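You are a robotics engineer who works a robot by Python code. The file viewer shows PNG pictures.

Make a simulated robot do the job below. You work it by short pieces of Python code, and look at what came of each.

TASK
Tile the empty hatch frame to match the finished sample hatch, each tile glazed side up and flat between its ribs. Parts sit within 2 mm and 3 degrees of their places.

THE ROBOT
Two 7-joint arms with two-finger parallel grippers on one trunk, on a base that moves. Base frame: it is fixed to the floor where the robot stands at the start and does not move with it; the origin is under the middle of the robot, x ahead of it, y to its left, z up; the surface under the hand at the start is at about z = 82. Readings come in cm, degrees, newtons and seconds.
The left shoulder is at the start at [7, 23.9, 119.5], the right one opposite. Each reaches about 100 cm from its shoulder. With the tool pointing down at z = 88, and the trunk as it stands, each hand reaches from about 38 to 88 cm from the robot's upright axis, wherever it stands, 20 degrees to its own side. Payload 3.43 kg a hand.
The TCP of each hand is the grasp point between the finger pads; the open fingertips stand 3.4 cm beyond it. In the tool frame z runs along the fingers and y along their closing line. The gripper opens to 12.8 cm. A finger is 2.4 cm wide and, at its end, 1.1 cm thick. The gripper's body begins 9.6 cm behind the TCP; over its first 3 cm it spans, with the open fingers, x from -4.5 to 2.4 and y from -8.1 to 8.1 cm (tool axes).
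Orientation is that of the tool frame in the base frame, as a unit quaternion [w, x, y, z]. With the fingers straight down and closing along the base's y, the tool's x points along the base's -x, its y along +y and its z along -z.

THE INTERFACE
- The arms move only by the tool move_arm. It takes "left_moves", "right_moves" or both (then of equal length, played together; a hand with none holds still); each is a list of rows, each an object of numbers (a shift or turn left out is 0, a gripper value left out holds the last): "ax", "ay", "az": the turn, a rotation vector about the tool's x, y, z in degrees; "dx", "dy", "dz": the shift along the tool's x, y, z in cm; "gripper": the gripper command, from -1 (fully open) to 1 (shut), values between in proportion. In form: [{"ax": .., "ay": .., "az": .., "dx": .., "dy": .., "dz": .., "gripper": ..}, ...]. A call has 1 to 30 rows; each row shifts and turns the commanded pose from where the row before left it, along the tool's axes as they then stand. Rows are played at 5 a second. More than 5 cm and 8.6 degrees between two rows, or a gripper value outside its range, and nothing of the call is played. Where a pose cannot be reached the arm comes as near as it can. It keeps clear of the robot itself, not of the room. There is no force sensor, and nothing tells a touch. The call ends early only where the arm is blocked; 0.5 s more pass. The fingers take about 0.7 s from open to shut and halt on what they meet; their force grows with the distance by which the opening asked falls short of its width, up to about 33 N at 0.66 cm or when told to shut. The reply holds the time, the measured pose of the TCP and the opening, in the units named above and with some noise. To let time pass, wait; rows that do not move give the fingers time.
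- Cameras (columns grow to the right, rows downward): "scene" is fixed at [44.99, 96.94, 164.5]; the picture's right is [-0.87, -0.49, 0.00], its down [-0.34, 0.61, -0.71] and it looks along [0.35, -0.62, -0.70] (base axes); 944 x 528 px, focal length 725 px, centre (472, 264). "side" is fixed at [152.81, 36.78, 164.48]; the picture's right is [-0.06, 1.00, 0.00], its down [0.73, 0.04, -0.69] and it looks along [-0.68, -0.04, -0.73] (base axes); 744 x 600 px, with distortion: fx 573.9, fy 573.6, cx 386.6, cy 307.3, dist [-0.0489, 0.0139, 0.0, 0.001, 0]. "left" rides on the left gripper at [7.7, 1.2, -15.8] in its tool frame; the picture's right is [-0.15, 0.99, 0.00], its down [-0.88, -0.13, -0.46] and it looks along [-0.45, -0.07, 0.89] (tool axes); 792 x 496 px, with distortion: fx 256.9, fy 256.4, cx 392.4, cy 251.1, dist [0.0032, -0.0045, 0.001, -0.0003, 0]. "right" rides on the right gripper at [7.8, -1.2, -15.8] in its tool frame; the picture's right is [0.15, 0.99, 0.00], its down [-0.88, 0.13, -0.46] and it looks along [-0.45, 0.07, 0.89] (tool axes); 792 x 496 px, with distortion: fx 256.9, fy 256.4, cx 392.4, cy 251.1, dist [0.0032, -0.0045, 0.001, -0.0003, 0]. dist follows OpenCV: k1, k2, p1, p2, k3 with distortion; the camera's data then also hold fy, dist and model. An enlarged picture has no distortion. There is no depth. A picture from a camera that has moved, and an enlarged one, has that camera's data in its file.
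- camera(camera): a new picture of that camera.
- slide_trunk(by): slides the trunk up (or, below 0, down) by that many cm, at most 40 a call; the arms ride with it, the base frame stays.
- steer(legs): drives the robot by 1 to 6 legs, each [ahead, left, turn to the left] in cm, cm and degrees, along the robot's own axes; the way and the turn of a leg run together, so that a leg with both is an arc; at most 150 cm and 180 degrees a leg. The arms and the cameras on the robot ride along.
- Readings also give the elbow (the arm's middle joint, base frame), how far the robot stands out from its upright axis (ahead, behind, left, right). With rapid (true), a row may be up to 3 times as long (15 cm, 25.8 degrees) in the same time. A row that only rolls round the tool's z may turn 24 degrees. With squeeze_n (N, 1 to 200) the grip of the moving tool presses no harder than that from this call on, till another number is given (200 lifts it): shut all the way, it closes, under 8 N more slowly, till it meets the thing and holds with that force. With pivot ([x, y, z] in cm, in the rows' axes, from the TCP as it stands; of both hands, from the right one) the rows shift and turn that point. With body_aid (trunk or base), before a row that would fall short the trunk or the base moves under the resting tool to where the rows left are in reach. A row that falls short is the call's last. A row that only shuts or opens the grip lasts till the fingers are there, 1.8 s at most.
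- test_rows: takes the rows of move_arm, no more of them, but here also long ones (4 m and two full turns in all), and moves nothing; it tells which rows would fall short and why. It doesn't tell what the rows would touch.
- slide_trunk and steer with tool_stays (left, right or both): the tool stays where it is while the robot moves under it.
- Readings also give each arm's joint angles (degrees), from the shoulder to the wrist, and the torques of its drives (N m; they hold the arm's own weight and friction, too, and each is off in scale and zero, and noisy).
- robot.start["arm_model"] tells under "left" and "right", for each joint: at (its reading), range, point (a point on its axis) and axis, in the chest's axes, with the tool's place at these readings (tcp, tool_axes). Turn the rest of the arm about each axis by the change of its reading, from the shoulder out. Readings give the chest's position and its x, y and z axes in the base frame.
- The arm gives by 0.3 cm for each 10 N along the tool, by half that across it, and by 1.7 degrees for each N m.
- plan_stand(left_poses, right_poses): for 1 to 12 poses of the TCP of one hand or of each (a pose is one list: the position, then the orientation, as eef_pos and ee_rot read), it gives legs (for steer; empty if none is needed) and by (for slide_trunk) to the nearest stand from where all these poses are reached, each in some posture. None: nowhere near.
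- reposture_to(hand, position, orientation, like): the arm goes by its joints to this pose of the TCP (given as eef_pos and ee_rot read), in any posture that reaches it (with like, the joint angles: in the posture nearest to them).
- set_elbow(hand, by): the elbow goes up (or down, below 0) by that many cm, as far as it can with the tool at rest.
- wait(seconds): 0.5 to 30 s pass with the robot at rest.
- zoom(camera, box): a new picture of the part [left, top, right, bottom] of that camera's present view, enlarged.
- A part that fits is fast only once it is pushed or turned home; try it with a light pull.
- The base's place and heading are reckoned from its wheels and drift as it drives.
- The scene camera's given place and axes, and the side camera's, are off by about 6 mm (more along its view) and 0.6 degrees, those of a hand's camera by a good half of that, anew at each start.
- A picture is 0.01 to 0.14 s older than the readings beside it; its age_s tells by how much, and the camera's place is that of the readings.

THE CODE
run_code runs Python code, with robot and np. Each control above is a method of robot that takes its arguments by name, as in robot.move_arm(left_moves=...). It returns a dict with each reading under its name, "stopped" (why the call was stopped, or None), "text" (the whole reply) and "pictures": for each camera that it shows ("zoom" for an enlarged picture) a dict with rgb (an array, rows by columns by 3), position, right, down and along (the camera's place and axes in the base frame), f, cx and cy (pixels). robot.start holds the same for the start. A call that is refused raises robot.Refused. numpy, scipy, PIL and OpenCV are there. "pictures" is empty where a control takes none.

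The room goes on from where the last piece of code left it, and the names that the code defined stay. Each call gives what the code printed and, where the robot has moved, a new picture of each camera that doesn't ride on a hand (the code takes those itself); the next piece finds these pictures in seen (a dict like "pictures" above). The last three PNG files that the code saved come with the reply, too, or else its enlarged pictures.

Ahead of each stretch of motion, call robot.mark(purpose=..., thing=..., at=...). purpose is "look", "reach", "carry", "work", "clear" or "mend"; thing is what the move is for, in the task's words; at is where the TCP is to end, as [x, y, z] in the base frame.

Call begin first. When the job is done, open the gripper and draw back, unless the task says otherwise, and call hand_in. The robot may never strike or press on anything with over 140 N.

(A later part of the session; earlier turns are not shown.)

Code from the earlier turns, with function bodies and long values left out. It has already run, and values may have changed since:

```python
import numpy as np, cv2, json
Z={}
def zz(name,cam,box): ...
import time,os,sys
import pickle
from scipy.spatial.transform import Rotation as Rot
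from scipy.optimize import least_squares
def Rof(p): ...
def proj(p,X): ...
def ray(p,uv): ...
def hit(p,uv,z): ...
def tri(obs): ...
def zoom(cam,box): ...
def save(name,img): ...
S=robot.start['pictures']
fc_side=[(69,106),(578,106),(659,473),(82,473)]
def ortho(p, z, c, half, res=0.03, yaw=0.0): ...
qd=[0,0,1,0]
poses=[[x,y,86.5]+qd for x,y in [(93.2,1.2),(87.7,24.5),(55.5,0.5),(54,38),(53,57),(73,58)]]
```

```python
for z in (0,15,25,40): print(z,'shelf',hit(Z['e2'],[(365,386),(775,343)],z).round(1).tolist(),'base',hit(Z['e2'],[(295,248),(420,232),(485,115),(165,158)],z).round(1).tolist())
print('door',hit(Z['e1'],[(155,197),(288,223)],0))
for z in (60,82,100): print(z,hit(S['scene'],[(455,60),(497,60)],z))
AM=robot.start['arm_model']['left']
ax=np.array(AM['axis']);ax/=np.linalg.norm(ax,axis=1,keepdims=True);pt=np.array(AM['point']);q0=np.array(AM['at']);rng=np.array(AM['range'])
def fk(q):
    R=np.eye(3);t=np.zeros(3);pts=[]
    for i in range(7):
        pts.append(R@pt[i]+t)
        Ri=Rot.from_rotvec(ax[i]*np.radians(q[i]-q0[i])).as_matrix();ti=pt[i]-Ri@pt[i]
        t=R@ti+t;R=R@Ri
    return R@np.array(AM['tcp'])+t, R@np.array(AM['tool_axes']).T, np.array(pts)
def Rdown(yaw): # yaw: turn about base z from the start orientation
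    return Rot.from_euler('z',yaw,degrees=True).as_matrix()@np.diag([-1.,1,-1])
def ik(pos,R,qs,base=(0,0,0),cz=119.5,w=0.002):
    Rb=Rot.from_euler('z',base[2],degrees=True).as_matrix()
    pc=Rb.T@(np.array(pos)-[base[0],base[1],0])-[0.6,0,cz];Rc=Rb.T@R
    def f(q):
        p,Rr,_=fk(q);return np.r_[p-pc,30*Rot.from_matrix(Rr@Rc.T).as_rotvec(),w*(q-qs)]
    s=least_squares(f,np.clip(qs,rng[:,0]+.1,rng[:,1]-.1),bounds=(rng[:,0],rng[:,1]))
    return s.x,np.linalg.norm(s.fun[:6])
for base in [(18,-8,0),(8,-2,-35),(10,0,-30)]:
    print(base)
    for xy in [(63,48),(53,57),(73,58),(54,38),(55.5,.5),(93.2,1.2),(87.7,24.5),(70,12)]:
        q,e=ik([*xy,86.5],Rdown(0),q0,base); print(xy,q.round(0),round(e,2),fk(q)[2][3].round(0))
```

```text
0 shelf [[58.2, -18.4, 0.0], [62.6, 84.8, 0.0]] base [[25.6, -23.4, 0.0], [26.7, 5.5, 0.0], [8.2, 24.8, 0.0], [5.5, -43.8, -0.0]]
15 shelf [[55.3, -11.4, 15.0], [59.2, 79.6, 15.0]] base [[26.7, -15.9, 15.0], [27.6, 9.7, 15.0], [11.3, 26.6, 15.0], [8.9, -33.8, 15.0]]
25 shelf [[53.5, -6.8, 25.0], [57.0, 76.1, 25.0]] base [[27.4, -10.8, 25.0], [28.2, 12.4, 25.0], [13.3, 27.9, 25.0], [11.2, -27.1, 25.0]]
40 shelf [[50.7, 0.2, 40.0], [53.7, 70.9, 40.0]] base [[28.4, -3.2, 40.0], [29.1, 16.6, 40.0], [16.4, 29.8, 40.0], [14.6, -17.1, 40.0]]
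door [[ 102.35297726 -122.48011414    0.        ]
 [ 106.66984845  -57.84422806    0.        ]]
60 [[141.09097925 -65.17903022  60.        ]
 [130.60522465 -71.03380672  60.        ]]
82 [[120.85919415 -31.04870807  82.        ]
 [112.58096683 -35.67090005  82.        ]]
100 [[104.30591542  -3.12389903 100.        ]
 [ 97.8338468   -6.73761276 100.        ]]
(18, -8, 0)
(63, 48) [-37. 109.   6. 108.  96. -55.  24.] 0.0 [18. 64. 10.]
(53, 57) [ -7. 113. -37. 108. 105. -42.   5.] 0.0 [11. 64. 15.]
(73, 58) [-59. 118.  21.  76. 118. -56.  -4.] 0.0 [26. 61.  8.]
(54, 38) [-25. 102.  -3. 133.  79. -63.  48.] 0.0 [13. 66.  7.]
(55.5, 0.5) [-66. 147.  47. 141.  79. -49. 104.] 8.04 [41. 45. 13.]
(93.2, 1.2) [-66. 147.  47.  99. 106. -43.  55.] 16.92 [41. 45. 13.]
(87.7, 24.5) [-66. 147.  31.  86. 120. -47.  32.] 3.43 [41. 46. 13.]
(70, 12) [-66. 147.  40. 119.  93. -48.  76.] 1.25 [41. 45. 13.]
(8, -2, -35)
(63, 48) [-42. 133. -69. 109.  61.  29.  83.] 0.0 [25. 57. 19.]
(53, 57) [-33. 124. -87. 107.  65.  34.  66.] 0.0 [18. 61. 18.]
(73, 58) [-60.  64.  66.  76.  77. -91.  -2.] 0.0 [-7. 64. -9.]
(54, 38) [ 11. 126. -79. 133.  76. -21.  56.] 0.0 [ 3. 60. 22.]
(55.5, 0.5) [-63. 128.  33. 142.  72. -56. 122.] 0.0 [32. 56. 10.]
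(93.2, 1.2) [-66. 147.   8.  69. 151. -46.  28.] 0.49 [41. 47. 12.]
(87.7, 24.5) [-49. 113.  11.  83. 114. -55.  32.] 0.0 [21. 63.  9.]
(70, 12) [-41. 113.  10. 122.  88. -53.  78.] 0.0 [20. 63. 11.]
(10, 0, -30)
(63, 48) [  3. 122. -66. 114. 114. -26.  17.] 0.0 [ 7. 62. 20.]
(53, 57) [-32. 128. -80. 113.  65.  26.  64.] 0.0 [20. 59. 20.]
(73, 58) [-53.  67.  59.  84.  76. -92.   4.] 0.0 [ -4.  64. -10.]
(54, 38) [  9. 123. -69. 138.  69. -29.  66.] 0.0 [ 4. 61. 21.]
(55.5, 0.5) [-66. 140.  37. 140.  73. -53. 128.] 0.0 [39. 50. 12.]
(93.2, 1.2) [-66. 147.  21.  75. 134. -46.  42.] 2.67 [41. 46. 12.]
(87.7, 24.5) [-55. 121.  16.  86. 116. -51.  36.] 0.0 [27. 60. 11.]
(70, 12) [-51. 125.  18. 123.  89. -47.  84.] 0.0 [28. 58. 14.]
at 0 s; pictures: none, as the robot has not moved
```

```python
AM=robot.start['arm_model']['right']
ax=np.array(AM['axis']);ax/=np.linalg.norm(ax,axis=1,keepdims=True);pt=np.array(AM['point']);q0=np.array(AM['at']);rng=np.array(AM['range'])
for base in [(8,26,30),(10,22,25),(6,24,35)]:
    print(base)
    Rb=Rot.from_euler('z',base[2],degrees=True).as_matrix()
    print('left hand',(Rb@[42,39.6,111]+[base[0],base[1],0]).round(0),'elbow',(Rb@[15.4,58.8,143]+[base[0],base[1],0]).round(0),'right hand',(Rb@[61.35,.5,106.6]+[base[0],base[1],0]).round(0))
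    for xy in [(63,48),(53,57),(73,58),(54,38),(55.5,.5),(55,27),(93.2,1.2),(87.7,24.5),(70,12)]:
        q,e=ik([*xy,86.5],Rdown(0),q0,base); print(xy,q.round(0),round(e,2),fk(q)[2][3].round(0))
print('floor: sink legs, plunger, dryer, cabinet',hit(S['side'],[(387,207),(503,213),(415,180),(555,217),(700,150),(744,235)],0).round(0).tolist())
print('left cabinet',hit(Z['l0'],[(635,255),(690,100),(730,15)],0).round(0).tolist())
```

```text
(8, 26, 30)
left hand [ 25.  81. 111.] elbow [ -8.  85. 143.] right hand [ 61.  57. 107.]
(63, 48) [  70.   25.  -76.  100. -107.   98.  -78.] 0.0 [ 45. -39. -13.]
(53, 57) [  69.   10.  -78.   97. -109.  100.  -67.] 0.0 [ 47. -28. -14.]
(73, 58) [  76.   11.  -78.   64. -106.   92.  -99.] 0.0 [ 48. -29. -10.]
(54, 38) [  64.   34.  -75.  126. -108.  102.  -63.] 0.0 [ 40. -46. -15.]
(55.5, 0.5) [  72.   99.  -96.  143. -107.   74. -104.] 0.0 [  3. -67.   1.]
(55, 27) [  62.   51.  -75.  137. -107.   98.  -68.] 0.0 [ 33. -55. -13.]
(93.2, 1.2) [  71.   64.  -74.   66.  -97.   85. -149.] 0.0 [ 27. -61.  -6.]
(87.7, 24.5) [  72.   48.  -74.   77. -102.   90. -122.] 0.0 [ 36. -54.  -9.]
(70, 12) [  68.   74.  -80.  120. -101.   83. -105.] 0.0 [ 20. -65.  -5.]
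(10, 22, 25)
left hand [ 31.  76. 111.] elbow [ -1.  82. 143.] right hand [ 65.  48. 107.]
(63, 48) [  71.   13.  -78.   91. -108.   98.  -79.] 0.0 [ 47. -31. -13.]
(53, 57) [  71.   -2.  -81.   86. -109.   98.  -70.] 0.0 [ 47. -20. -13.]
(73, 58) [  78.   -3.  -80.   49. -106.   90. -103.] 0.0 [ 48. -18.  -8.]
(54, 38) [  66.   22.  -77.  119. -108.  103.  -63.] 0.0 [ 44. -37. -16.]
(55.5, 0.5) [  74.   84.  -95.  144. -107.   79.  -94.] 0.54 [ 14. -66.  -2.]
(55, 27) [  63.   37.  -76.  132. -107.  102.  -65.] 0.0 [ 39. -48. -15.]
(93.2, 1.2) [  72.   55.  -74.   68. -100.   87. -143.] 0.0 [ 32. -58.  -7.]
(87.7, 24.5) [  74.   37.  -76.   74. -104.   91. -120.] 0.0 [ 42. -47.  -9.]
(70, 12) [  67.   62.  -76.  119. -103.   89.  -99.] 0.0 [ 28. -60.  -8.]
(6, 24, 35)
left hand [ 18.  81. 111.] elbow [-15.  81. 143.] right hand [ 56.  60. 107.]
(63, 48) [  70.   29.  -75.   99. -107.   97.  -79.] 0.0 [ 43. -42. -13.]
(53, 57) [  70.   15.  -77.   96. -109.   99.  -68.] 0.0 [ 47. -32. -14.]
(73, 58) [  76.   15.  -78.   62. -106.   91. -100.] 0.0 [ 48. -32.  -9.]
(54, 38) [  64.   39.  -74.  125. -107.  100.  -63.] 0.0 [ 39. -49. -15.]
(55.5, 0.5) [  74.  102.  -98.  142. -107.   73. -103.] 0.0 [  1. -67.   1.]
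(55, 27) [  62.   56.  -75.  136. -106.   95.  -68.] 0.0 [ 31. -58. -12.]
(93.2, 1.2) [  70.   68.  -74.   64.  -95.   84. -150.] 0.0 [ 25. -63.  -6.]
(87.7, 24.5) [  72.   52.  -74.   75. -101.   89. -123.] 0.0 [ 34. -56.  -8.]
(70, 12) [  69.   79.  -82.  118. -100.   81. -105.] 0.0 [ 18. -66.  -4.]
floor: sink legs, plunger, dryer, cabinet [[-67.0, 25.0, 0.0], [-65.0, 79.0, 0.0], [-90.0, 37.0, 0.0], [-64.0, 103.0, 0.0], [-128.0, 191.0, 0.0], [-56.0, 188.0, 0.0]]
left cabinet [[120.0, 173.0, 0.0], [42.0, 173.0, 0.0], [14.0, 177.0, 0.0]]
at 0 s; pictures: none, as the robot has not moved
```

```python
SZ={'side':(744,600),'scene':(944,528),'left':(792,496),'right':(792,496)}
F0={'side':573.7,'scene':725.3,'left':256.6,'right':256.6}
def hires(cam,box,k=6):
    # mosaic of enlarged pictures, as one pinhole picture
    W,H=SZ[cam];w,h=int(W/k),int(H/k)
    l,t,r,b=[int(round(v)) for v in box];l=max(l,0);t=max(t,0);r=min(r,W);b=min(b,H)
    nx=max(1,int(np.ceil((r-l-6)/(w-6))));ny=max(1,int(np.ceil((b-t-6)/(h-6))))
    xs=np.linspace(l,r-w,nx) if nx>1 else [min(max((l+r-w)/2,0),W-w)]
    ys=np.linspace(t,b-h,ny) if ny>1 else [min(max((t+b-h)/2,0),H-h)]
    ps=[zoom(cam,[int(x),int(y),int(x)+w,int(y)+h]) for y in ys for x in xs]
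    f=F0[cam]*k
    ext=np.array([[(-p['cx'])/p['f'],(-p['cy'])/p['f'],(p['rgb'].shape[1]-p['cx'])/p['f'],(p['rgb'].shape[0]-p['cy'])/p['f']] for p in ps])
    x0,y0=ext[:,0].min(),ext[:,1].min();x1,y1=ext[:,2].max(),ext[:,3].max()
    cx,cy=-x0*f,-y0*f;Wo,Ho=int((x1-x0)*f),int((y1-y0)*f)
    acc=np.zeros((Ho,Wo,3),np.float32);ws=np.zeros((Ho,Wo),np.float32)
    for p in ps:
        s=f/p['f'];M=np.array([[s,0,(0.5-p['cx'])*s+cx-0.5],[0,s,(0.5-p['cy'])*s+cy-0.5]])
        hh,ww=p['rgb'].shape[:2]
        wt=np.minimum(np.minimum(np.arange(hh),np.arange(hh)[::-1])[:,None],np.minimum(np.arange(ww),np.arange(ww)[::-1])[None,:]).astype(np.float32)
        wt=np.clip(wt-1,0,25)**2+1e-6
        wi=cv2.warpAffine(wt,M,(Wo,Ho));acc+=cv2.warpAffine(p['rgb'].astype(np.float32),M,(Wo,Ho),flags=cv2.INTER_CUBIC,borderMode=cv2.BORDER_REPLICATE)*wi[...,None];ws+=wi
    out={k_:np.array(ps[0][k_],float) for k_ in('position','right','down','along')}
    out.update(f=f,cx=cx,cy=cy,rgb=np.clip(acc/np.maximum(ws,1e-9)[...,None]+.5,0,255).astype(np.uint8),age_s=ps[0]['age_s'],cam=cam,n=len(ps),
               spread=np.ptp([p['position'] for p in ps],axis=0).max())
    return out
t0=time.time()
H0={}
H0['side_a']=hires('side',[160,215,535,410]);H0['side_s']=hires('side',[435,388,605,550])
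H0['scene_a']=hires('scene',[370,140,730,528]);H0['scene_s']=hires('scene',[105,255,340,435])
H0['right']=hires('right',[330,95,792,320]);H0['left']=hires('left',[170,185,520,330])
for k,p in H0.items(): print(k,p['rgb'].shape,p['n'],p['spread'])
print(time.time()-t0)
pickle.dump((H0,Z,{k:v for k,v in robot.start.items()}),open('start.pkl','wb'))
def crop(p,X,hw=200,hh=None,s=1):
    hh=hh or hw;u,v=proj(p,X);M=np.array([[s,0,hw*s-u*s],[0,s,hh*s-v*s]])
    return cv2.warpAffine(p['rgb'],M,(int(2*hw*s),int(2*hh*s)),flags=cv2.INTER_CUBIC)
save('c1',crop(H0['right'],[58,10,83.3],300,200,2));save('c2',crop(H0['scene_a'],[58,22,83.3],300,200,2));save('c3',H0['right']['rgb'][::2,::2])
```

```text
side_a (1188, 2266, 3) 12 0.0
side_s (993, 1039, 3) 4 0.0
scene_a (2327, 2161, 3) 15 0.0
scene_s (1079, 1411, 3) 6 0.0
right (1416, 2851, 3) 12 0.0
left (876, 2098, 3) 6 0.0
79.23773622512817
at 0 s; pictures: c1.png, c2.png, c3.png
```

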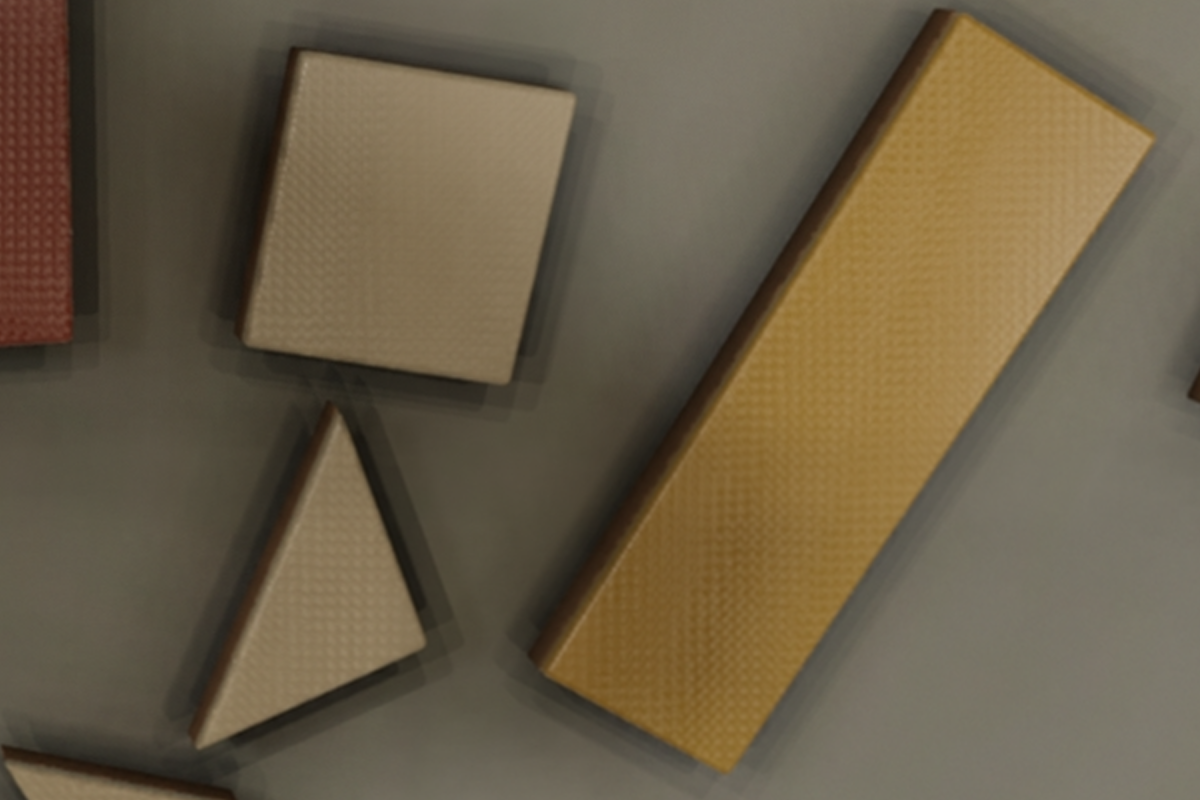

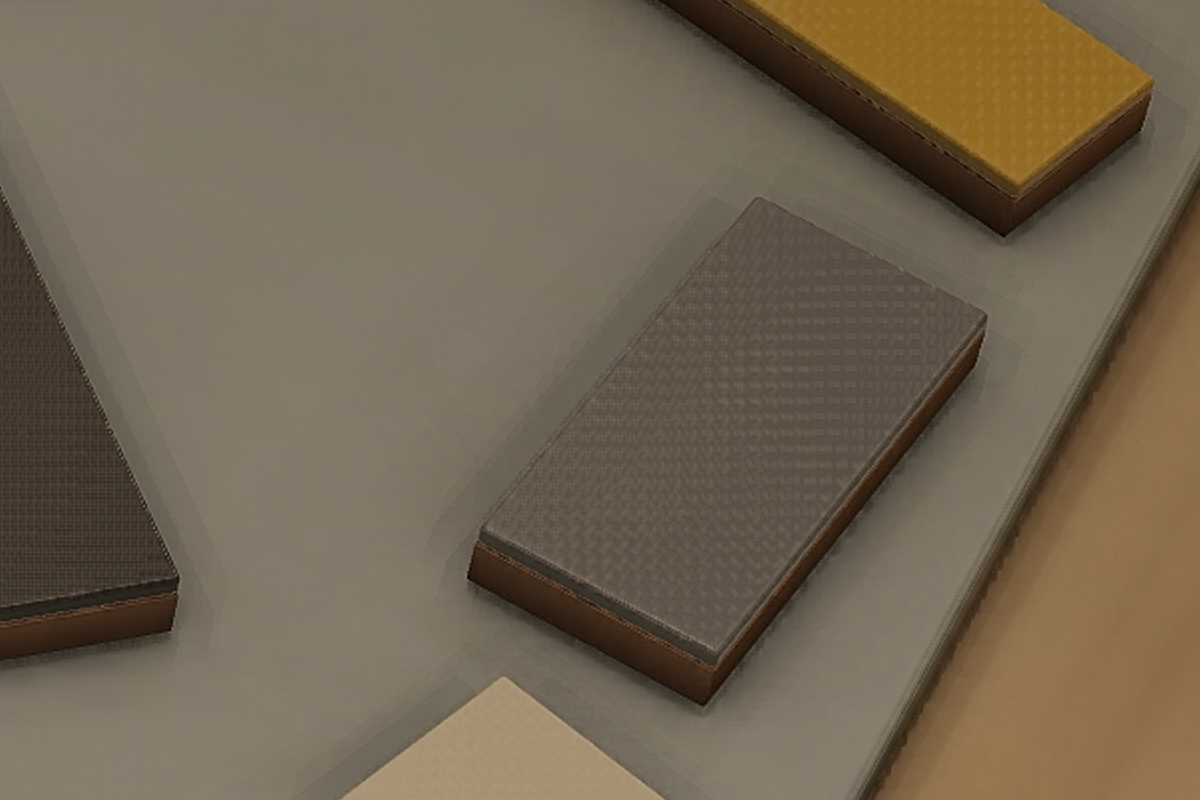

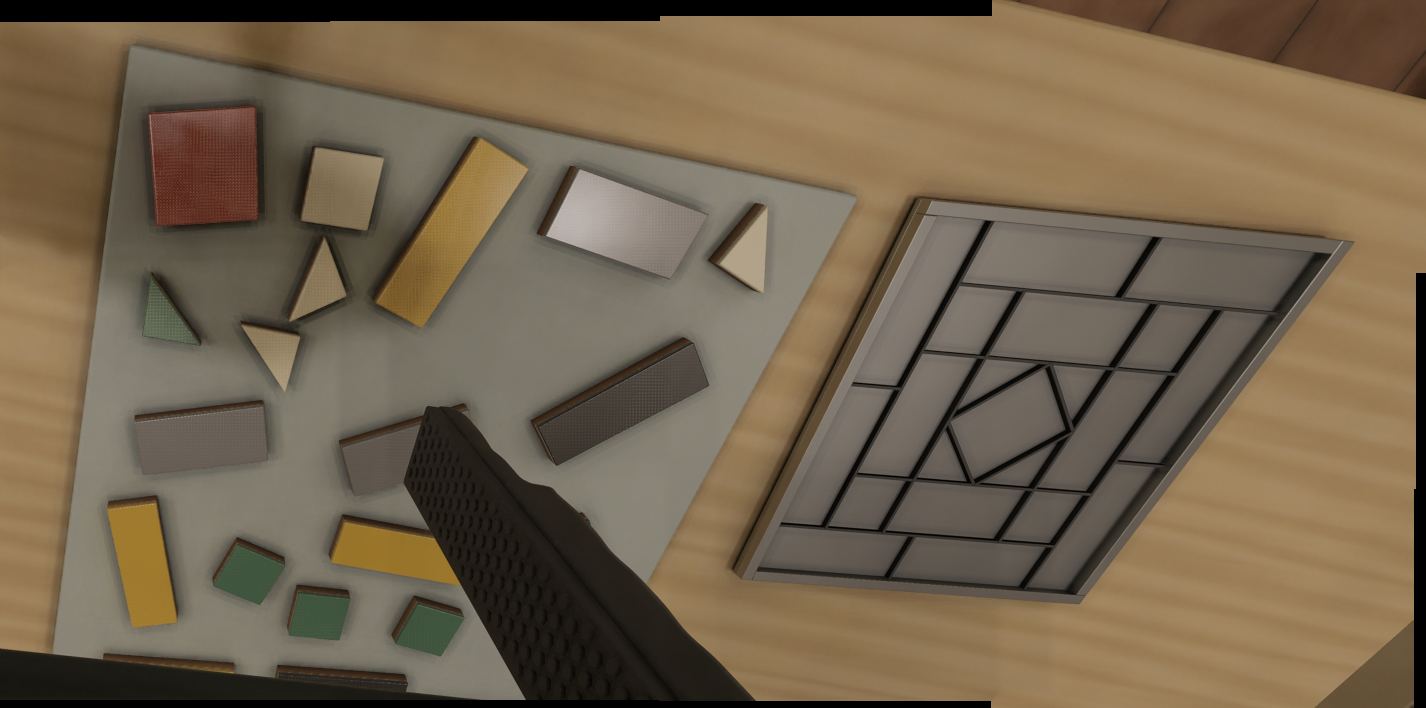

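```python
lib=r'''
import numpy as np, cv2
from scipy.spatial.transform import Rotation as Rot
from scipy.optimize import least_squares
from scipy import ndimage as ndi
def T6(v):
    T=np.eye(4);T[:3,:3]=Rot.from_rotvec(np.radians(v[3:6])).as_matrix();T[:3,3]=v[:3];return T
def V6(T): return np.r_[T[:3,3],np.degrees(Rot.from_matrix(T[:3,:3]).as_rotvec())]
def Tz(x,y,z,yaw): return T6([x,y,z,0,0,yaw])
def app(T,X): return np.asarray(X,float)@T[:3,:3].T+T[:3,3]
inv=np.linalg.inv
def camT(p):
    T=np.eye(4);U,_,Vt=np.linalg.svd(np.array([p['right'],p['down'],p['along']]).T);T[:3,:3]=U@Vt;T[:3,3]=p['position'];return T
def withT(p,T):
    q=dict(p);q['position']=T[:3,3].copy();q['right'],q['down'],q['along']=T[:3,:3].T.copy();return q
def pc(p,Xc): return Xc[...,:2]/Xc[...,2:3]*p['f']+[p['cx'],p['cy']]
def prism_planes(V,z0,z1,T,grow=0.0):
    V=np.asarray(V,float);d=np.roll(V,-1,0)-V;n=np.c_[d[:,1],-d[:,0]];n/=np.linalg.norm(n,axis=1,keepdims=True)
    N=np.r_[np.c_[n,np.zeros(len(n))],[[0,0,1],[0,0,-1]]];o=np.r_[(n*V).sum(1)+grow,z1,-z0]
    N=N@T[:3,:3].T;return N,o+N@T[:3,3]
def rect(a0,a1,b0,b1): return np.array([[a0,b0],[a1,b0],[a1,b1],[a0,b1]],float)
def hidden(X,occ):
    # X in camera frame; occ list of (N,o) in camera frame
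    h=np.zeros(X.shape[:-1],bool)
    for N,o in occ:
        d=X@N.T
        with np.errstate(divide='ignore',invalid='ignore'): t=o/d
        t1=np.where(d>0,t,np.inf).min(-1);t0=np.where(d<0,t,-np.inf).max(-1)
        h|=(np.maximum(t0,0)<np.minimum(t1,0.9995))
    return h
def measure(p,A,B,I,modes,occ=(),search=8,chunk=40,sig=1.2,thr=2.0):
    # A,B,I: (n,3) camera frame; I points to the inner side. returns rows: edge,t,u,v,nu,nv,strength,offset
    if 'flt' not in p: p['flt']=p['rgb'].astype(np.float32)
    img=p['flt'];Hh,Ww=img.shape[:2];out=[];s=np.arange(-search-4,search+4.01,0.5)
    for e in range(len(A)):
        if A[e][2]<3 or B[e][2]<3: continue
        a,b=pc(p,A[e]),pc(p,B[e]);L=np.linalg.norm(b-a)
        if L<8: continue
        d=(b-a)/L;n=np.array([-d[1],d[0]]);M=(A[e]+B[e])/2
        if n@(pc(p,M+0.02*I[e])-pc(p,M))<0:n=-n
        k=max(1,int(round(L/chunk)));k=min(k,120);m=max(4,min(int(L/k/1.5),30))
        ts=(np.arange(k)[:,None]+(np.arange(m)[None]+.5)/m)/k
        X=A[e]+ts[...,None]*(B[e]-A[e]);uv=pc(p,X)
        ok=(uv[...,0]>search+6).all(1)&(uv[...,1]>search+6).all(1)&(uv[...,0]<Ww-search-6).all(1)&(uv[...,1]<Hh-search-6).all(1)
        if not ok.any(): continue
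        oc=occ[e] if isinstance(occ,dict) else occ
        ok[ok]&=~hidden(X[ok],oc).any(1)
        for j in np.nonzero(ok)[0]:
            g=(uv[j][:,None,:]+s[None,:,None]*n-0.5).astype(np.float32)
            sm=cv2.remap(img,g[...,0],g[...,1],cv2.INTER_LINEAR)
            if (sm.sum(-1)==0).any(): continue
            pr=sm.mean(0);D=ndi.gaussian_filter1d(pr,sig*2,axis=0,order=1,mode='nearest')*2
            md=modes[e]
            if isinstance(md,str): sc={'dark':-D.mean(1),'light':D.mean(1),'any':np.linalg.norm(D,axis=1)/1.732}[md]
            else: sc=D@np.asarray(md,float)
            w=sc*np.exp(-0.5*(s/(search*1.0))**2);pk=np.zeros(len(s),bool);pk[1:-1]=(sc[1:-1]>=sc[:-2])&(sc[1:-1]>sc[2:]);pk&=np.abs(s)<=search
            if not pk.any(): continue
            i=np.argmax(np.where(pk,w,-1e9))
            if sc[i]<thr: continue
            off=s[i]+0.25*(sc[i-1]-sc[i+1])/(sc[i-1]-2*sc[i]+sc[i+1]-1e-12)
            t=ts[j].mean();c=pc(p,A[e]+t*(B[e]-A[e]))+off*n
            out.append([e,t,c[0],c[1],n[0],n[1],sc[i],off])
    return np.array(out).reshape(-1,8)
def resid(p,A,B,m):
    e=m[:,0].astype(int);X=A[e]+m[:,1:2]*(B[e]-A[e]);return ((pc(p,X)-m[:,2:4])*m[:,4:6]).sum(1)
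def rot90(P,k):
    P=np.array(P,float)
    for _ in range(k%4): P=np.stack([-P[...,1],P[...,0]],-1)
    return P
def rib_lines(G):
    c1,c2,ri,d=G['c1'],G['c2'],G['ri'],G['d'];L=[]
    # (start,end,gaps on left side,gaps on right side) as pieces between junctions
    base=[((-ri,-c2),(-c2,-c2)),((-c2,-c2),(-c1,-c2)),((-c1,-c2),(-d,-c2)),((-d,-c2),(c1,-c2)),((c1,-c2),(c2,-c2)),((-d,-ri),(-d,-c2)),
          ((-c2,-c1),(-c1,-c1)),((-c1,-c1),(0,-c1)),((0,-c1),(c1,-c1)),((c1,-c1),(c2,-c1)),((-G['cd'],0),(0,-G['cd']))]
    for k in range(4):
        for i,s in enumerate(base): L.append((rot90(s,k),0.62 if i==10 else (0.5 if i in(7,8) else 0.35)))
    return L
def frame_edges(G,C,rim=True):
    # frame origin: middle of the floor's top. C: camera place in frame axes
    A=[];B=[];I=[];M=[];K=[]
    for (P,Q),mg in rib_lines(G):
        d=(Q-P)/np.linalg.norm(Q-P);n=np.array([-d[1],d[0]])
        for sg in(1,-1):
            o=sg*n;z=0 if o@(C[:2]-P)>G['w']/2 else G['h']
            A.append(np.r_[P+d*mg+o*G['w']/2,z]);B.append(np.r_[Q-d*mg+o*G['w']/2,z]);I.append(np.r_[-o,0]);M.append('dark');K.append('rib')
    if rim:
        for k in range(4):
            o=rot90((1,0),k);d=rot90((0,1),k);ro,ri,hr=G['ro'],G['ri'],G['hr']
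            far=o@C[:2]<ro-0.5
            A.append(np.r_[o*ro-d*(ro-.4),hr]);B.append(np.r_[o*ro+d*(ro-.4),hr]);I.append(np.r_[-o,0]);M.append((-.7,0,.7) if far else 'any');K.append('rim_of' if far else 'rim_on')
            face=o@C[:2]<ri-0.5
            A.append(np.r_[o*ri-d*(ri-.4),hr]);B.append(np.r_[o*ri+d*(ri-.4),hr]);I.append(np.r_[o,0]);M.append('light' if face else 'any');K.append('rim_if' if face else 'rim_in')
    return np.array(A),np.array(B),np.array(I),M,K
def rim_occ(G,T,grow=0.04):
    return [prism_planes(rot90(rect(G['ri'],G['ro'],-G['ro'],G['ro']),k),-0.3,G['hr'],T,grow) for k in range(4)]
def hand_occ(T,op,g=0.12):
    # T: tool in camera frame
    o=[]
    for s in(1,-1):
        y0,y1=sorted([s*(op/2),s*(op/2+1.15)]);o.append(prism_planes(rect(-1.2,1.2,y0,y1),-10,3.4+g/2,T,g))
        y0,y1=sorted([s*(op/2),s*(op/2+2.0)]);o.append(prism_planes(rect(-1.4,1.4,y0,y1),-10,1.2,T,g))
    o.append(prism_planes(rect(-4.5,2.5,-8.5,8.5),-13,-8.6,T,g))
    return o
'''
open('vis.py','w').write(lib);exec(lib)
G=dict(c1=3.70,c2=7.32,ri=10.45,ro=11.12,d=1.6,w=0.2,h=0.25,hr=0.6,cd=3.70)
def eefT(r,h='right'):
    T=np.eye(4);q=r[h+'_ee_rot'];T[:3,:3]=Rot.from_quat([q[1],q[2],q[3],q[0]]).as_matrix();T[:3,3]=r[h+'_eef_pos'];return T
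def drawE(p,A,B,m=None,box=None,s=1):
    im=p['rgb'].copy()
    if s!=1: im=cv2.resize(im,None,fx=s,fy=s,interpolation=cv2.INTER_CUBIC if s>1 else cv2.INTER_AREA)
    for a,b in zip(pc(p,A),pc(p,B)): cv2.line(im,tuple(((a*s-.5)*16).astype(int).tolist()),tuple(((b*s-.5)*16).astype(int).tolist()),(0,255,255),1,cv2.LINE_AA,4)
    if m is not None:
        for r in m: cv2.circle(im,tuple(((r[2:4]*s-.5)*16).astype(int).tolist()),32,(255,0,0),-1,cv2.LINE_AA,4)
    if box is not None:
        l,t,r,b=[int(max(0,v*s)) for v in box];im=im[t:b,l:r]
    return im
# first poses by clicked rim corners
ro=G['ro'];cor=np.array([[-ro,-ro,.6],[-ro,ro,.6],[ro,ro,.6],[ro,-ro,.6]])
def conv(pa,pb,uv): return (np.array(uv,float)-[pa['cx'],pa['cy']])/pa['f']*pb['f']+[pb['cx'],pb['cy']]
TF0=Tz(63.4,48.4,82.75,3.1);TCF={}
clicks={'side_a':(conv(Z['side_frame'],H0['side_a'],fc_side),cor),
 'scene_a':(conv(Z['scene_frame'],H0['scene_a'],[(785,172),(170,357),(377,18)]),cor[[0,2,3]]),
 'right':(np.array([(922,199),(1354,241),(1084,596),(742,575)])*2.,cor)}
for k,(uv,X) in clicks.items():
    p=H0[k];T0=inv(camT(p))@TF0
    s=least_squares(lambda v:np.r_[(pc(p,app(T0@T6(v),X))-uv).ravel(),v[2:5]*2],np.zeros(6));T=T0@T6(s.x)
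    for sr in(12,8,5):
        C=inv(T)[:3,3];A,B,I,M,K=frame_edges(G,C,False)
        m=measure(p,app(T,A),app(T,B),I@T[:3,:3].T,M,rim_occ(G,T),search=sr)
        s=least_squares(lambda v:resid(p,app(T@T6(v),A),app(T@T6(v),B),m),np.zeros(6),loss='soft_l1');T=T@T6(s.x)
    TCF[k]=T;print(k,len(m),np.std(s.fun).round(2),V6(camT(p)@T).round(2))
    A,B,I,M,K=frame_edges(G,C);uv=pc(p,app(T,cor));save('g_'+k,drawE(p,app(T,A),app(T,B),m,np.r_[uv.min(0)-20,uv.max(0)+20]))
```

```text
side_a 145 0.76 [6.272e+01 4.768e+01 8.253e+01 3.000e-02 2.800e-01 3.110e+00]
scene_a 274 0.47 [63.72 48.27 82.39  0.1  -0.24  2.94]
right 226 1.34 [63.15 47.79 81.58 -0.49  0.52  3.31]
at 0 s; pictures: g_side_a.png, g_scene_a.png, g_right.png
```

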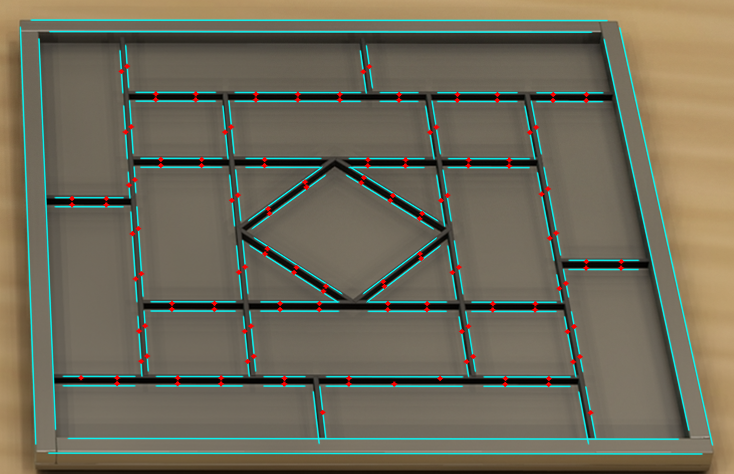

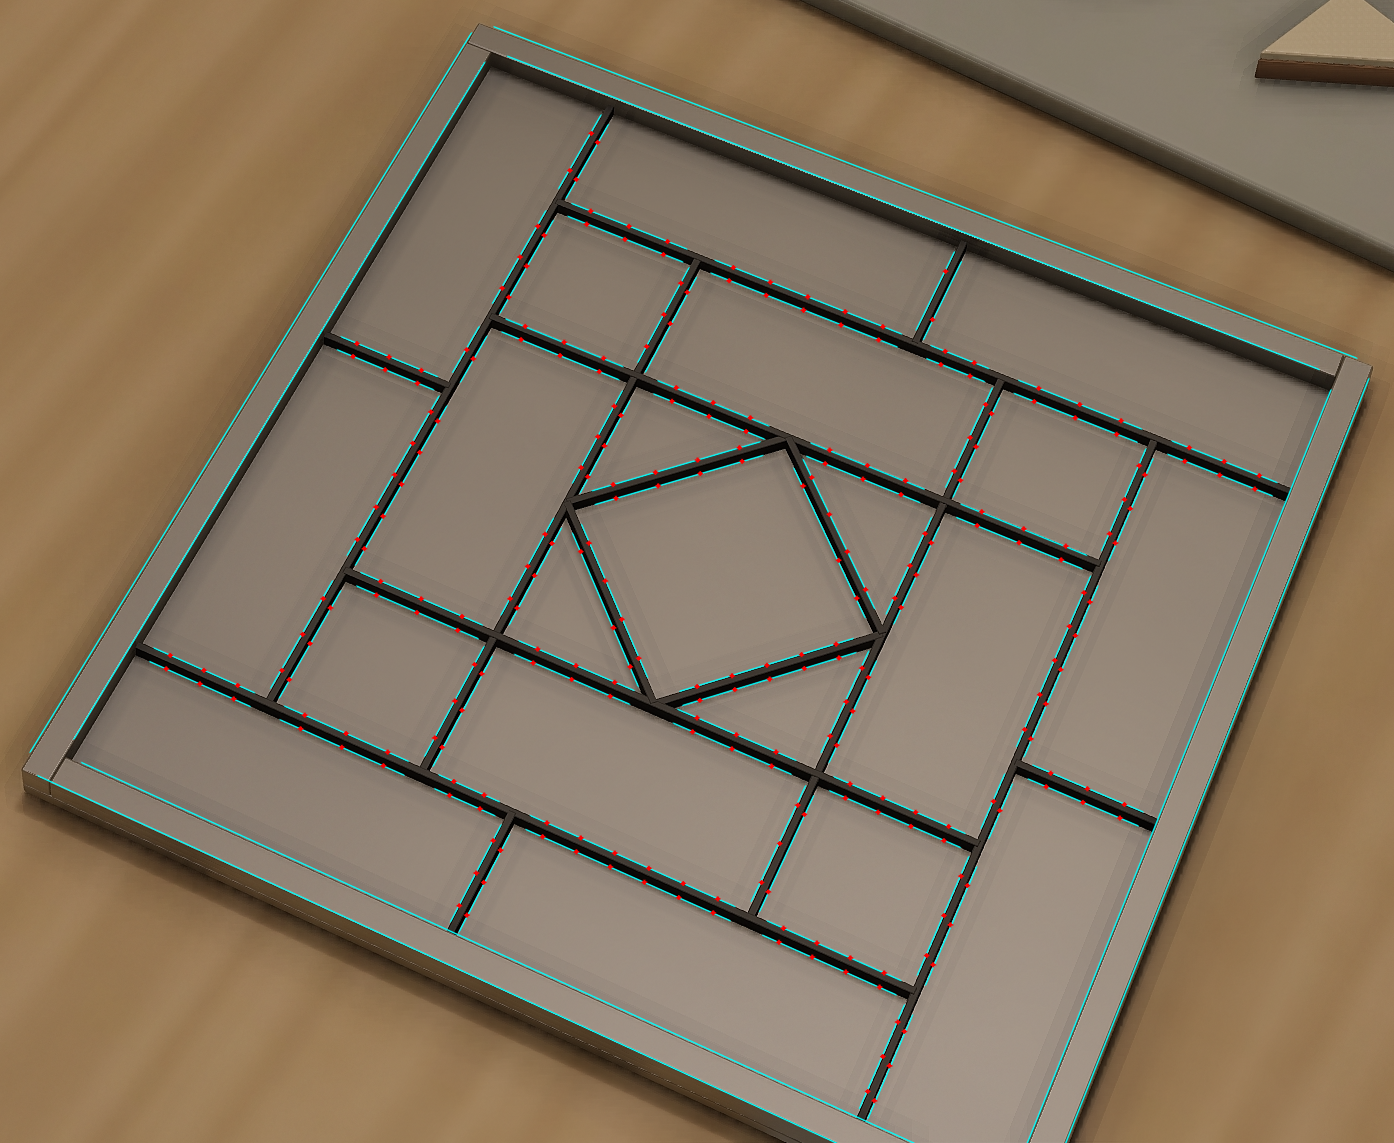

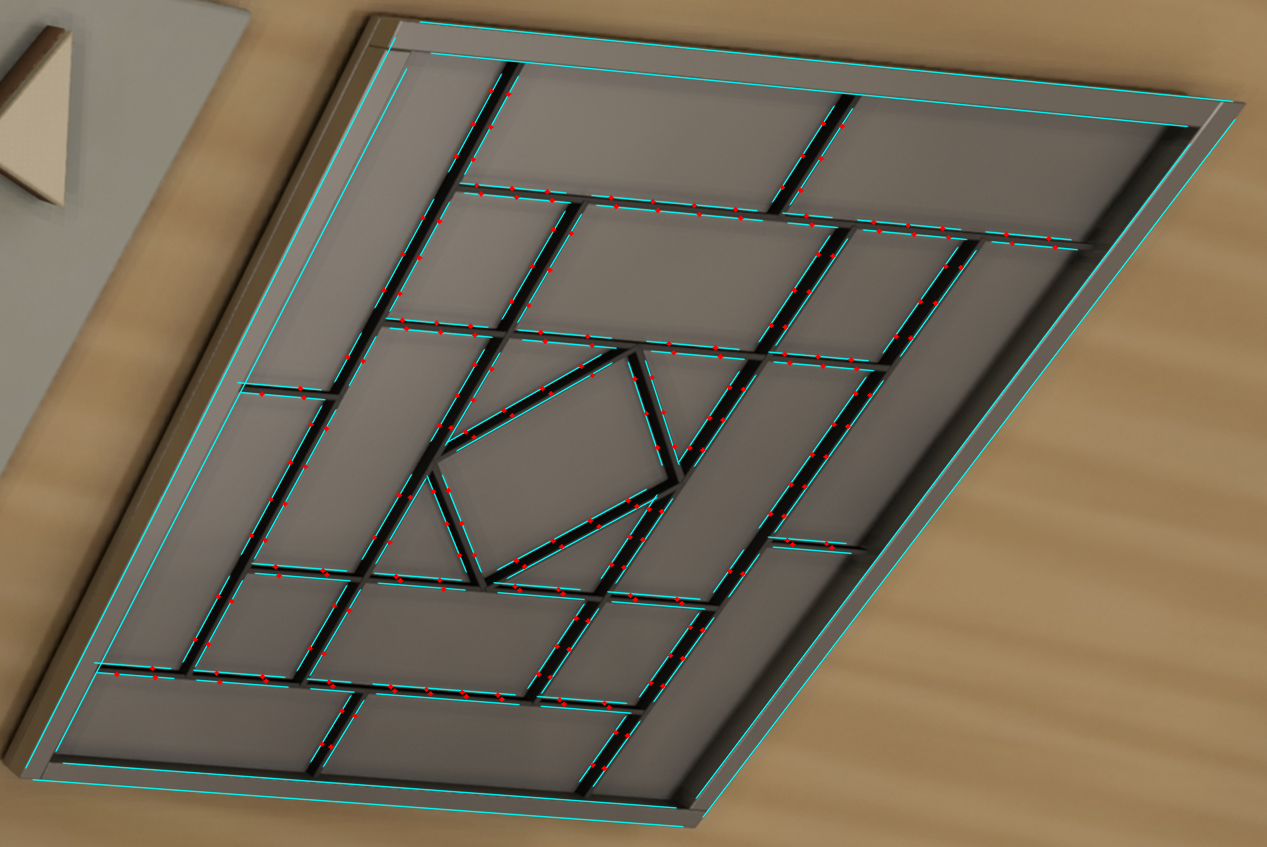

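```python
lib2=r'''
def kind(n): return {'Y':'bar','K':'bar','B':'bar','R':'grey','G':'green','C':'green','T':'tri','X':'tri','D':'red'}[n[0]]
def tile_poly(kd,D):
    if kd=='tri': L=D['triL'];return np.array([[-L/2,-L/4],[L/2,-L/4],[0,L/4]])
    l,w={'bar':(D['barL'],D['barW']),'grey':(D['greyL'],D['sq']),'green':(D['sq'],D['sq']),'red':(D['red'],D['red'])}[kd]
    return rect(-l/2,l/2,-w/2,w/2)
def tile_edges(kd,D,C,mg=0.25):
    V=tile_poly(kd,D);A=[];B=[];I=[];M=[];K=[]
    for i in range(len(V)):
        P,Q=V[i],V[(i+1)%len(V)];d=(Q-P)/np.linalg.norm(Q-P);o=np.array([d[1],-d[0]])
        tn=o@(C[:2]-P)/(C[2]-D['T'])
        def add(ins,z,md,k):
            A.append(np.r_[P+d*mg-o*ins,z]);B.append(np.r_[Q-d*mg-o*ins,z]);I.append(np.r_[-o,0]);M.append(md);K.append((k,i))
        if tn>0.0:
            if tn>0.12: add(D['gb'],0,'dark','bot')
        else:
            add(D['g'],D['T']-D['gz'],'any','far')
    return np.array(A).reshape(-1,3),np.array(B).reshape(-1,3),np.array(I).reshape(-1,3),M,K
'''
exec(lib2)
CL={'D':[(71,66),(165,47),(186,143),(91,164)],'C':[(228,71),(293,70),(292,137),(227,139)],'Y1':[(379,44),(431,62),(375,226),(321,207)],'R1':[(478,54),(617,74),(608,141),(468,121)],
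'T1':[(669,62),(707,143),(650,121)],'T2':[(254,149),(288,201),(237,232)],'T3':[(190,247),(252,249),(249,311)],'X':[(91,211),(152,277),(89,276)],
'K1':[(659,199),(696,242),(568,355),(532,315)],'R2':[(93,370),(230,335),(246,397),(110,432)],'R3':[(325,368),(451,305),(479,363),(354,425)],'K2':[(587,451),(633,419),(728,563),(682,591)],
'Y2':[(350,461),(522,471),(518,527),(347,518)],'Y3':[(75,481),(128,467),(175,632),(121,647)],'G1':[(232,511),(295,530),(276,591),(213,571)],'G2':[(318,567),(383,567),(383,631),(317,632)],
'G3':[(467,564),(531,574),(521,639),(457,628)],'T4':[(680,618),(741,631),(666,680)],'Y4':[(89,709),(262,702),(264,759),(92,767)],'K3':[(319,697),(492,689),(494,747),(322,754)],
'K4':[(523,724),(695,724),(695,783),(524,782)],'R4':[(290,808),(430,786),(439,850),(300,872)],'G4':[(126,823),(186,848),(162,907),(101,881)],'B':[(529,874),(701,875),(702,932),(530,932)]}
D=dict(barL=8.6,barW=2.87,greyL=7.06,sq=3.29,red=4.9,triL=4.42,T=1.0,g=0.02,gz=0.0,gb=0.0)
TP={}
for n,c in CL.items():
    P=np.array([[50+r*.05,-6+q*.05] for q,r in c]);e=np.roll(P,-1,0)-P;L=np.linalg.norm(e,axis=1);i=L.argmax()
    if len(P)==4: ctr=P.mean(0);dd=e[i]-e[(i+2)%4];yaw=np.degrees(np.arctan2(dd[1],dd[0]))
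    else:
        mid=P[i]+e[i]/2;ap=P[(i+2)%3];ctr=(mid+ap)/2;nn=np.array([-e[i][1],e[i][0]]);nn*=np.sign(nn@(ap-mid));yaw=np.degrees(np.arctan2(nn[1],nn[0]))-90
    TP[n]=np.array([*ctr,yaw]);print(n,TP[n].round(1),L.round(2))
# camera corrections from the rim/mat corners first
matc={'side_a':conv(Z['side_mat'],H0['side_a'],[(228,39),(694,65),(627,576),(17,528)])}
print(proj(H0['scene_a'],hit(H0['side_a'],matc['side_a'],82.6)))
save('m1',H0['scene_a']['rgb'][:1500][::2,::2])
```

```text
D [  55.2    0.4 -168.1] [4.8  4.91 4.86 5.  ]
C [ 55.2   7.  179.2] [3.25 3.35 3.25 3.4 ]
Y1 [ 56.7  12.8 -19.2] [2.75 8.66 2.86 8.65]
R1 [ 54.9  21.1 -98.2] [7.02 3.38 7.07 3.39]
T1 [  55.6   27.4 -154.9] [4.47 3.05 3.1 ]
T2 [ 59.8   7.3 -11.6] [3.11 2.98 4.24]
T3 [63.2  5.8 42.7] [3.1  3.1  4.35]
X [  63.    -0.7 -137.3] [4.49 3.15 3.25]
K1 [ 63.9  24.7 131.9] [2.84 8.54 2.69 8.6 ]
R2 [ 69.2   2.5 104.4] [7.07 3.2  7.02 3.21]
R3 [ 68.3  14.1 116.5] [7.04 3.22 6.98 3.2 ]
K2 [75.3 26.9 33.8] [2.8  8.63 2.69 8.46]
Y2 [74.7 15.7 86.8] [8.61 2.81 8.56 2.85]
Y3 [  77.8    0.2 -164.3] [2.74 8.58 2.8  8.61]
G1 [  77.5    6.7 -107.2] [3.29 3.19 3.3  3.15]
G2 [ 80.   11.5 -89.6] [3.25 3.2  3.3  3.25]
G3 [80.1 18.7 -8.8] [3.24 3.29 3.25 3.24]
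T4 [  81.8   28.6 -236.8] [3.12 4.48 3.18]
Y4 [86.7  2.8 92.5] [8.66 2.85 8.61 2.9 ]
K3 [86.1 14.3 92.5] [8.66 2.9  8.61 2.85]
K4 [87.7 24.5 89.8] [8.6  2.95 8.55 2.9 ]
R4 [91.5 12.2 99. ] [7.09 3.23 7.04 3.24]
G4 [  93.2    1.2 -112.9] [3.25 3.18 3.32 3.16]
B [95.2 24.8 89.8] [8.6  2.85 8.6  2.9 ]
[[2167.95865686  541.43766761]
 [1702.3831165  1445.06008559]
 [  73.73955595  717.99977389]
 [ 743.96661635   43.20681702]]
at 0 s; pictures: m1.png
```

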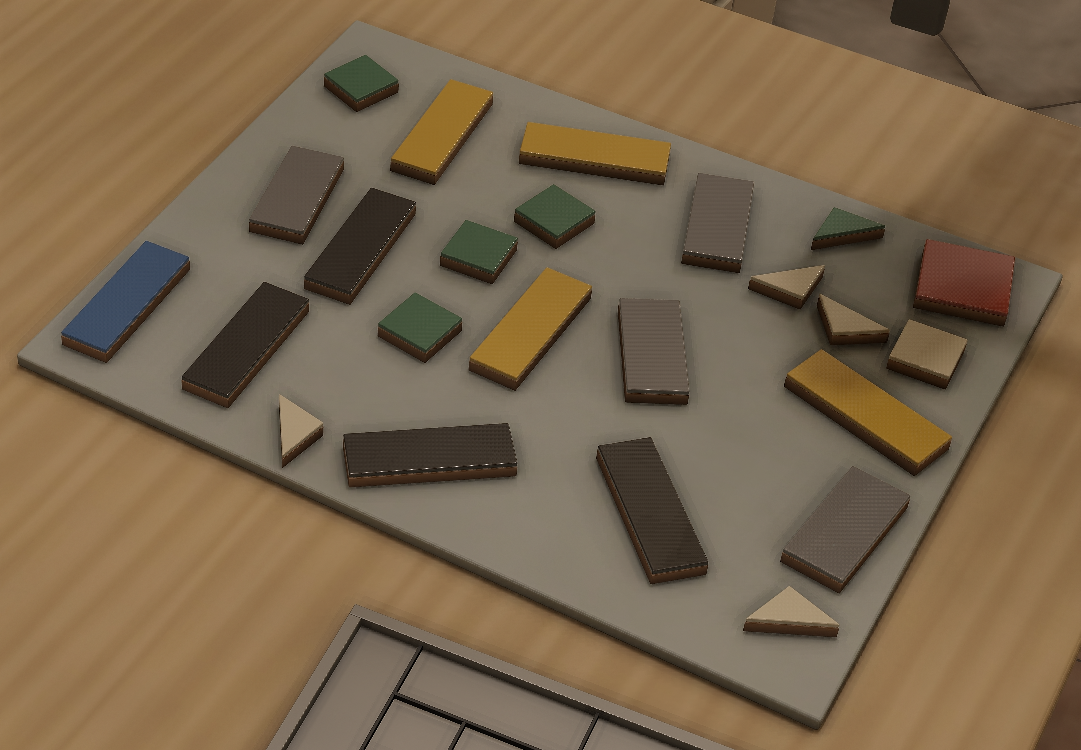

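```python
# joint fit in the frame's axes (origin: middle of its floor); scale held by c2
def tileT(n,zm,P=None):
    P=TPf[n] if P is None else P;return Tz(P[0],P[1],zm,P[2])
Tw=camT(H0['side_a'])@TCF['side_a']; Tw0=Tz(*Tw[:3,3],V6(Tw)[5])
zm=0.0
TPf={}
for n,P in TP.items():
    uv=proj(H0['side_a'],[P[0],P[1],83.5]);X=hit(withT(H0['side_a'],inv(TCF['side_a'])),uv,1.0);TPf[n]=np.array([X[0],X[1],P[2]-V6(Tw)[5]])
pts={'scene_a':{'G4':(361,77),'B':(126,293),'T1':(790,606),'D':(966,275),'Y2':(530,321)},'right':{'D':(204,166),'Y3':(142,565),'T1':(744,249),'K1':(622,404),'G3':(430,629)}}
for k,dd in pts.items():
    p=H0[k];T=TCF[k];A,B,I,M,K=frame_edges(G,inv(T)[:3,3],False);m=measure(p,app(T,A),app(T,B),I@T[:3,:3].T,M,rim_occ(G,T),search=5)
    X=np.array([[*TPf[n][:2],1.0] for n in dd]);uv=np.array(list(dd.values()))*2.
    s=least_squares(lambda v:np.r_[resid(p,app(T@T6(v),A),app(T@T6(v),B),m),(pc(p,app(T@T6(v),X))-uv).ravel()],np.zeros(6));TCF[k]=T@T6(s.x);print(k,s.fun[-10:].round(1))
views=['side_a','scene_a','right'];names=list(TPf)
gk=['c1','ri','ro','d','w','h','hr','cd'];dk=['barL','barW','greyL','sq','red','triL','T']
def joint(sr,rim):
    global zm
    data=[]
    for k in views:
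        p=H0[k];T=TCF[k];C=inv(T)[:3,3]
        hocc=hand_occ(inv(camT(p))@eefT(robot.start),12.8,0.4) if k=='right' else []
        A,B,I,M,K=frame_edges(G,C,rim);m=measure(p,app(T,A),app(T,B),I@T[:3,:3].T,M,{e:(rim_occ(G,T) if K[e]=='rib' else []) for e in range(len(K))},search=4)
        data.append((k,None,C,m))
        for n in names:
            Tt=T@tileT(n,zm);Cl=inv(Tt)[:3,3];A,B,I,M,K=tile_edges(kind(n),D,Cl)
            occ=hocc+[prism_planes(tile_poly(kind(o),D),0,D['T'],T@tileT(o,zm),0.1) for o in names if o!=n and np.linalg.norm(TPf[o][:2]-TPf[n][:2])<8]
            m=measure(p,app(Tt,A),app(Tt,B),I@Tt[:3,:3].T,M,occ,search=sr)
            if len(m): data.append((k,n,Cl,m))
    def unpack(x):
        G2=dict(G);D2=dict(D);i=0
        for k in gk:G2[k]=G[k]+x[i];i+=1
        for k in dk:D2[k]=D[k]+x[i];i+=1
        z=zm+x[i];i+=1
        Ts={k:TCF[k]@T6(x[i+6*j:i+6*j+6]) for j,k in enumerate(views)};i+=6*len(views)
        Ps={n:TPf[n]+x[i+3*j:i+3*j+3] for j,n in enumerate(names)}
        return G2,D2,z,Ts,Ps
    def f(x):
        G2,D2,z,Ts,Ps=unpack(x);r=[]
        for k,n,C,m in data:
            if n is None: A,B,*_=frame_edges(G2,C,rim);T=Ts[k]
            else: A,B,*_=tile_edges(kind(n),D2,C);T=Ts[k]@tileT(n,z,Ps[n])
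            r.append(resid(H0[k],app(T,A),app(T,B),m))
        return np.concatenate(r+[x*0.3])
    s=least_squares(f,np.zeros(len(gk)+len(dk)+1+6*len(views)+3*len(names)),loss='cauchy',f_scale=1.0,max_nfev=12)
    G2,D2,zm,Ts,Ps=unpack(s.x);G.update(G2);D.update(D2);TCF.update(Ts);TPf.update(Ps)
    print(len(s.fun),'med',np.median(np.abs(s.fun)).round(2),{k:round(v,3) for k,v in G.items()},{k:round(v,3) for k,v in D.items()},round(zm,3))
    return data
t0=time.time();data=joint(9,False);data=joint(5,True);print(time.time()-t0)
for k in views:
    print(k,V6(camT(H0[k])@TCF[k]).round(2))
    AA=[];BB=[];mm=[]
    for kk,n,C,m in data:
        if kk==k and n: A,B,*_=tile_edges(kind(n),D,C);T=TCF[k]@tileT(n,zm);AA.append(app(T,A));BB.append(app(T,B));mm.append(m)
    AA=np.concatenate(AA);BB=np.concatenate(BB);uv=np.concatenate(mm)[:,2:4]
    save('g_'+k,drawE(H0[k],AA,BB,np.concatenate(mm),np.r_[uv.min(0)-20,uv.max(0)+20]))
```

```text
scene_a [ 1.1 -2.2  3.5  5.2 10.   6.4  6.5  6.  13.   6. ]
right [-5.4 -6.5  2.3 -2.  -5.6  4.  -0.5 -8.8  0.6 -7.3]
1385 med 0.34 {'c1': np.float64(3.71), 'c2': 7.32, 'ri': np.float64(10.461), 'ro': np.float64(11.12), 'd': np.float64(1.611), 'w': np.float64(0.171), 'h': np.float64(0.281), 'hr': np.float64(0.6), 'cd': np.float64(3.71)} {'barL': np.float64(8.603), 'barW': np.float64(2.897), 'greyL': np.float64(7.104), 'sq': np.float64(3.292), 'red': np.float64(4.904), 'triL': np.float64(4.491), 'T': np.float64(0.961), 'g': 0.02, 'gz': 0.0, 'gb': 0.0} 0.324
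Traceback (most recent call last):
  File "code13", line 49, in <module>
    t0=time.time();data=joint(9,False);data=joint(5,True);print(time.time()-t0)
                                            ~~~~~^^^^^^^^
  File "code13", line 45, in joint
    s=least_squares(f,np.zeros(len(gk)+len(dk)+1+6*len(views)+3*len(names)),loss='cauchy',f_scale=1.0,max_nfev=12)
  File "code13", line 43, in f
    r.append(resid(H0[k],app(T,A),app(T,B),m))
             ~~~~~^^^^^^^^^^^^^^^^^^^^^^^^^^^
IndexError: index 2 is out of bounds for axis 0 with size 2
at 0 s; pictures: none, as the robot has not moved
```

```python
def tile_edges(kd,Dd,C,mg=0.25):
    V=tile_poly(kd,Dd);V0=tile_poly(kd,D);A=[];B=[];I=[];M=[];K=[]
    for i in range(len(V)):
        P,Q=V[i],V[(i+1)%len(V)];d=(Q-P)/np.linalg.norm(Q-P);o=np.array([d[1],-d[0]])
        tn=o@(C[:2]-V0[i])/(C[2]-D['T'])
        def add(ins,z,md,k):
            A.append(np.r_[P+d*mg-o*ins,z]);B.append(np.r_[Q-d*mg-o*ins,z]);I.append(np.r_[-o,0]);M.append(md);K.append((k,i))
        if tn>0.0:
            if tn>0.12: add(Dd['gb'],0,'dark','bot')
        else:
            add(Dd['g'],Dd['T']-Dd['gz'],'any','far')
    return np.array(A).reshape(-1,3),np.array(B).reshape(-1,3),np.array(I).reshape(-1,3),M,K
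t0=time.time();data=joint(6,True);data=joint(4,True);print(time.time()-t0)
for k in views:
    print(k,V6(camT(H0[k])@TCF[k]).round(2))
    AA=[];BB=[];mm=[]
    for kk,n,C,m in data:
        if kk==k and n: A,B,*_=tile_edges(kind(n),D,C);T=TCF[k]@tileT(n,zm);AA.append(app(T,A));BB.append(app(T,B));mm.append(m)
    AA=np.concatenate(AA);BB=np.concatenate(BB);uv=np.concatenate(mm)[:,2:4]
    save('g_'+k,drawE(H0[k],AA,BB,np.concatenate(mm),np.r_[uv.min(0)-20,uv.max(0)+20]))
```

```text
1854 med 0.23 {'c1': np.float64(3.711), 'c2': 7.32, 'ri': np.float64(10.477), 'ro': np.float64(11.115), 'd': np.float64(1.607), 'w': np.float64(0.161), 'h': np.float64(0.311), 'hr': np.float64(0.563), 'cd': np.float64(3.71)} {'barL': np.float64(8.606), 'barW': np.float64(2.885), 'greyL': np.float64(7.092), 'sq': np.float64(3.294), 'red': np.float64(4.918), 'triL': np.float64(4.474), 'T': np.float64(0.955), 'g': 0.02, 'gz': 0.0, 'gb': 0.0} 0.401
1850 med 0.2 {'c1': np.float64(3.711), 'c2': 7.32, 'ri': np.float64(10.477), 'ro': np.float64(11.115), 'd': np.float64(1.607), 'w': np.float64(0.16), 'h': np.float64(0.313), 'hr': np.float64(0.563), 'cd': np.float64(3.71)} {'barL': np.float64(8.602), 'barW': np.float64(2.881), 'greyL': np.float64(7.086), 'sq': np.float64(3.286), 'red': np.float64(4.913), 'triL': np.float64(4.465), 'T': np.float64(0.961), 'g': 0.02, 'gz': 0.0, 'gb': 0.0} 0.401
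32.603429079055786
side_a [ 6.263e+01  4.767e+01  8.249e+01 -5.000e-02  2.000e-01  3.150e+00]
scene_a [ 6.373e+01  4.824e+01  8.231e+01  8.000e-02 -2.000e-01  2.940e+00]
right [63.15 47.74 81.62 -0.35  0.43  3.29]
at 0 s; pictures: g_side_a.png, g_scene_a.png, g_right.png
```

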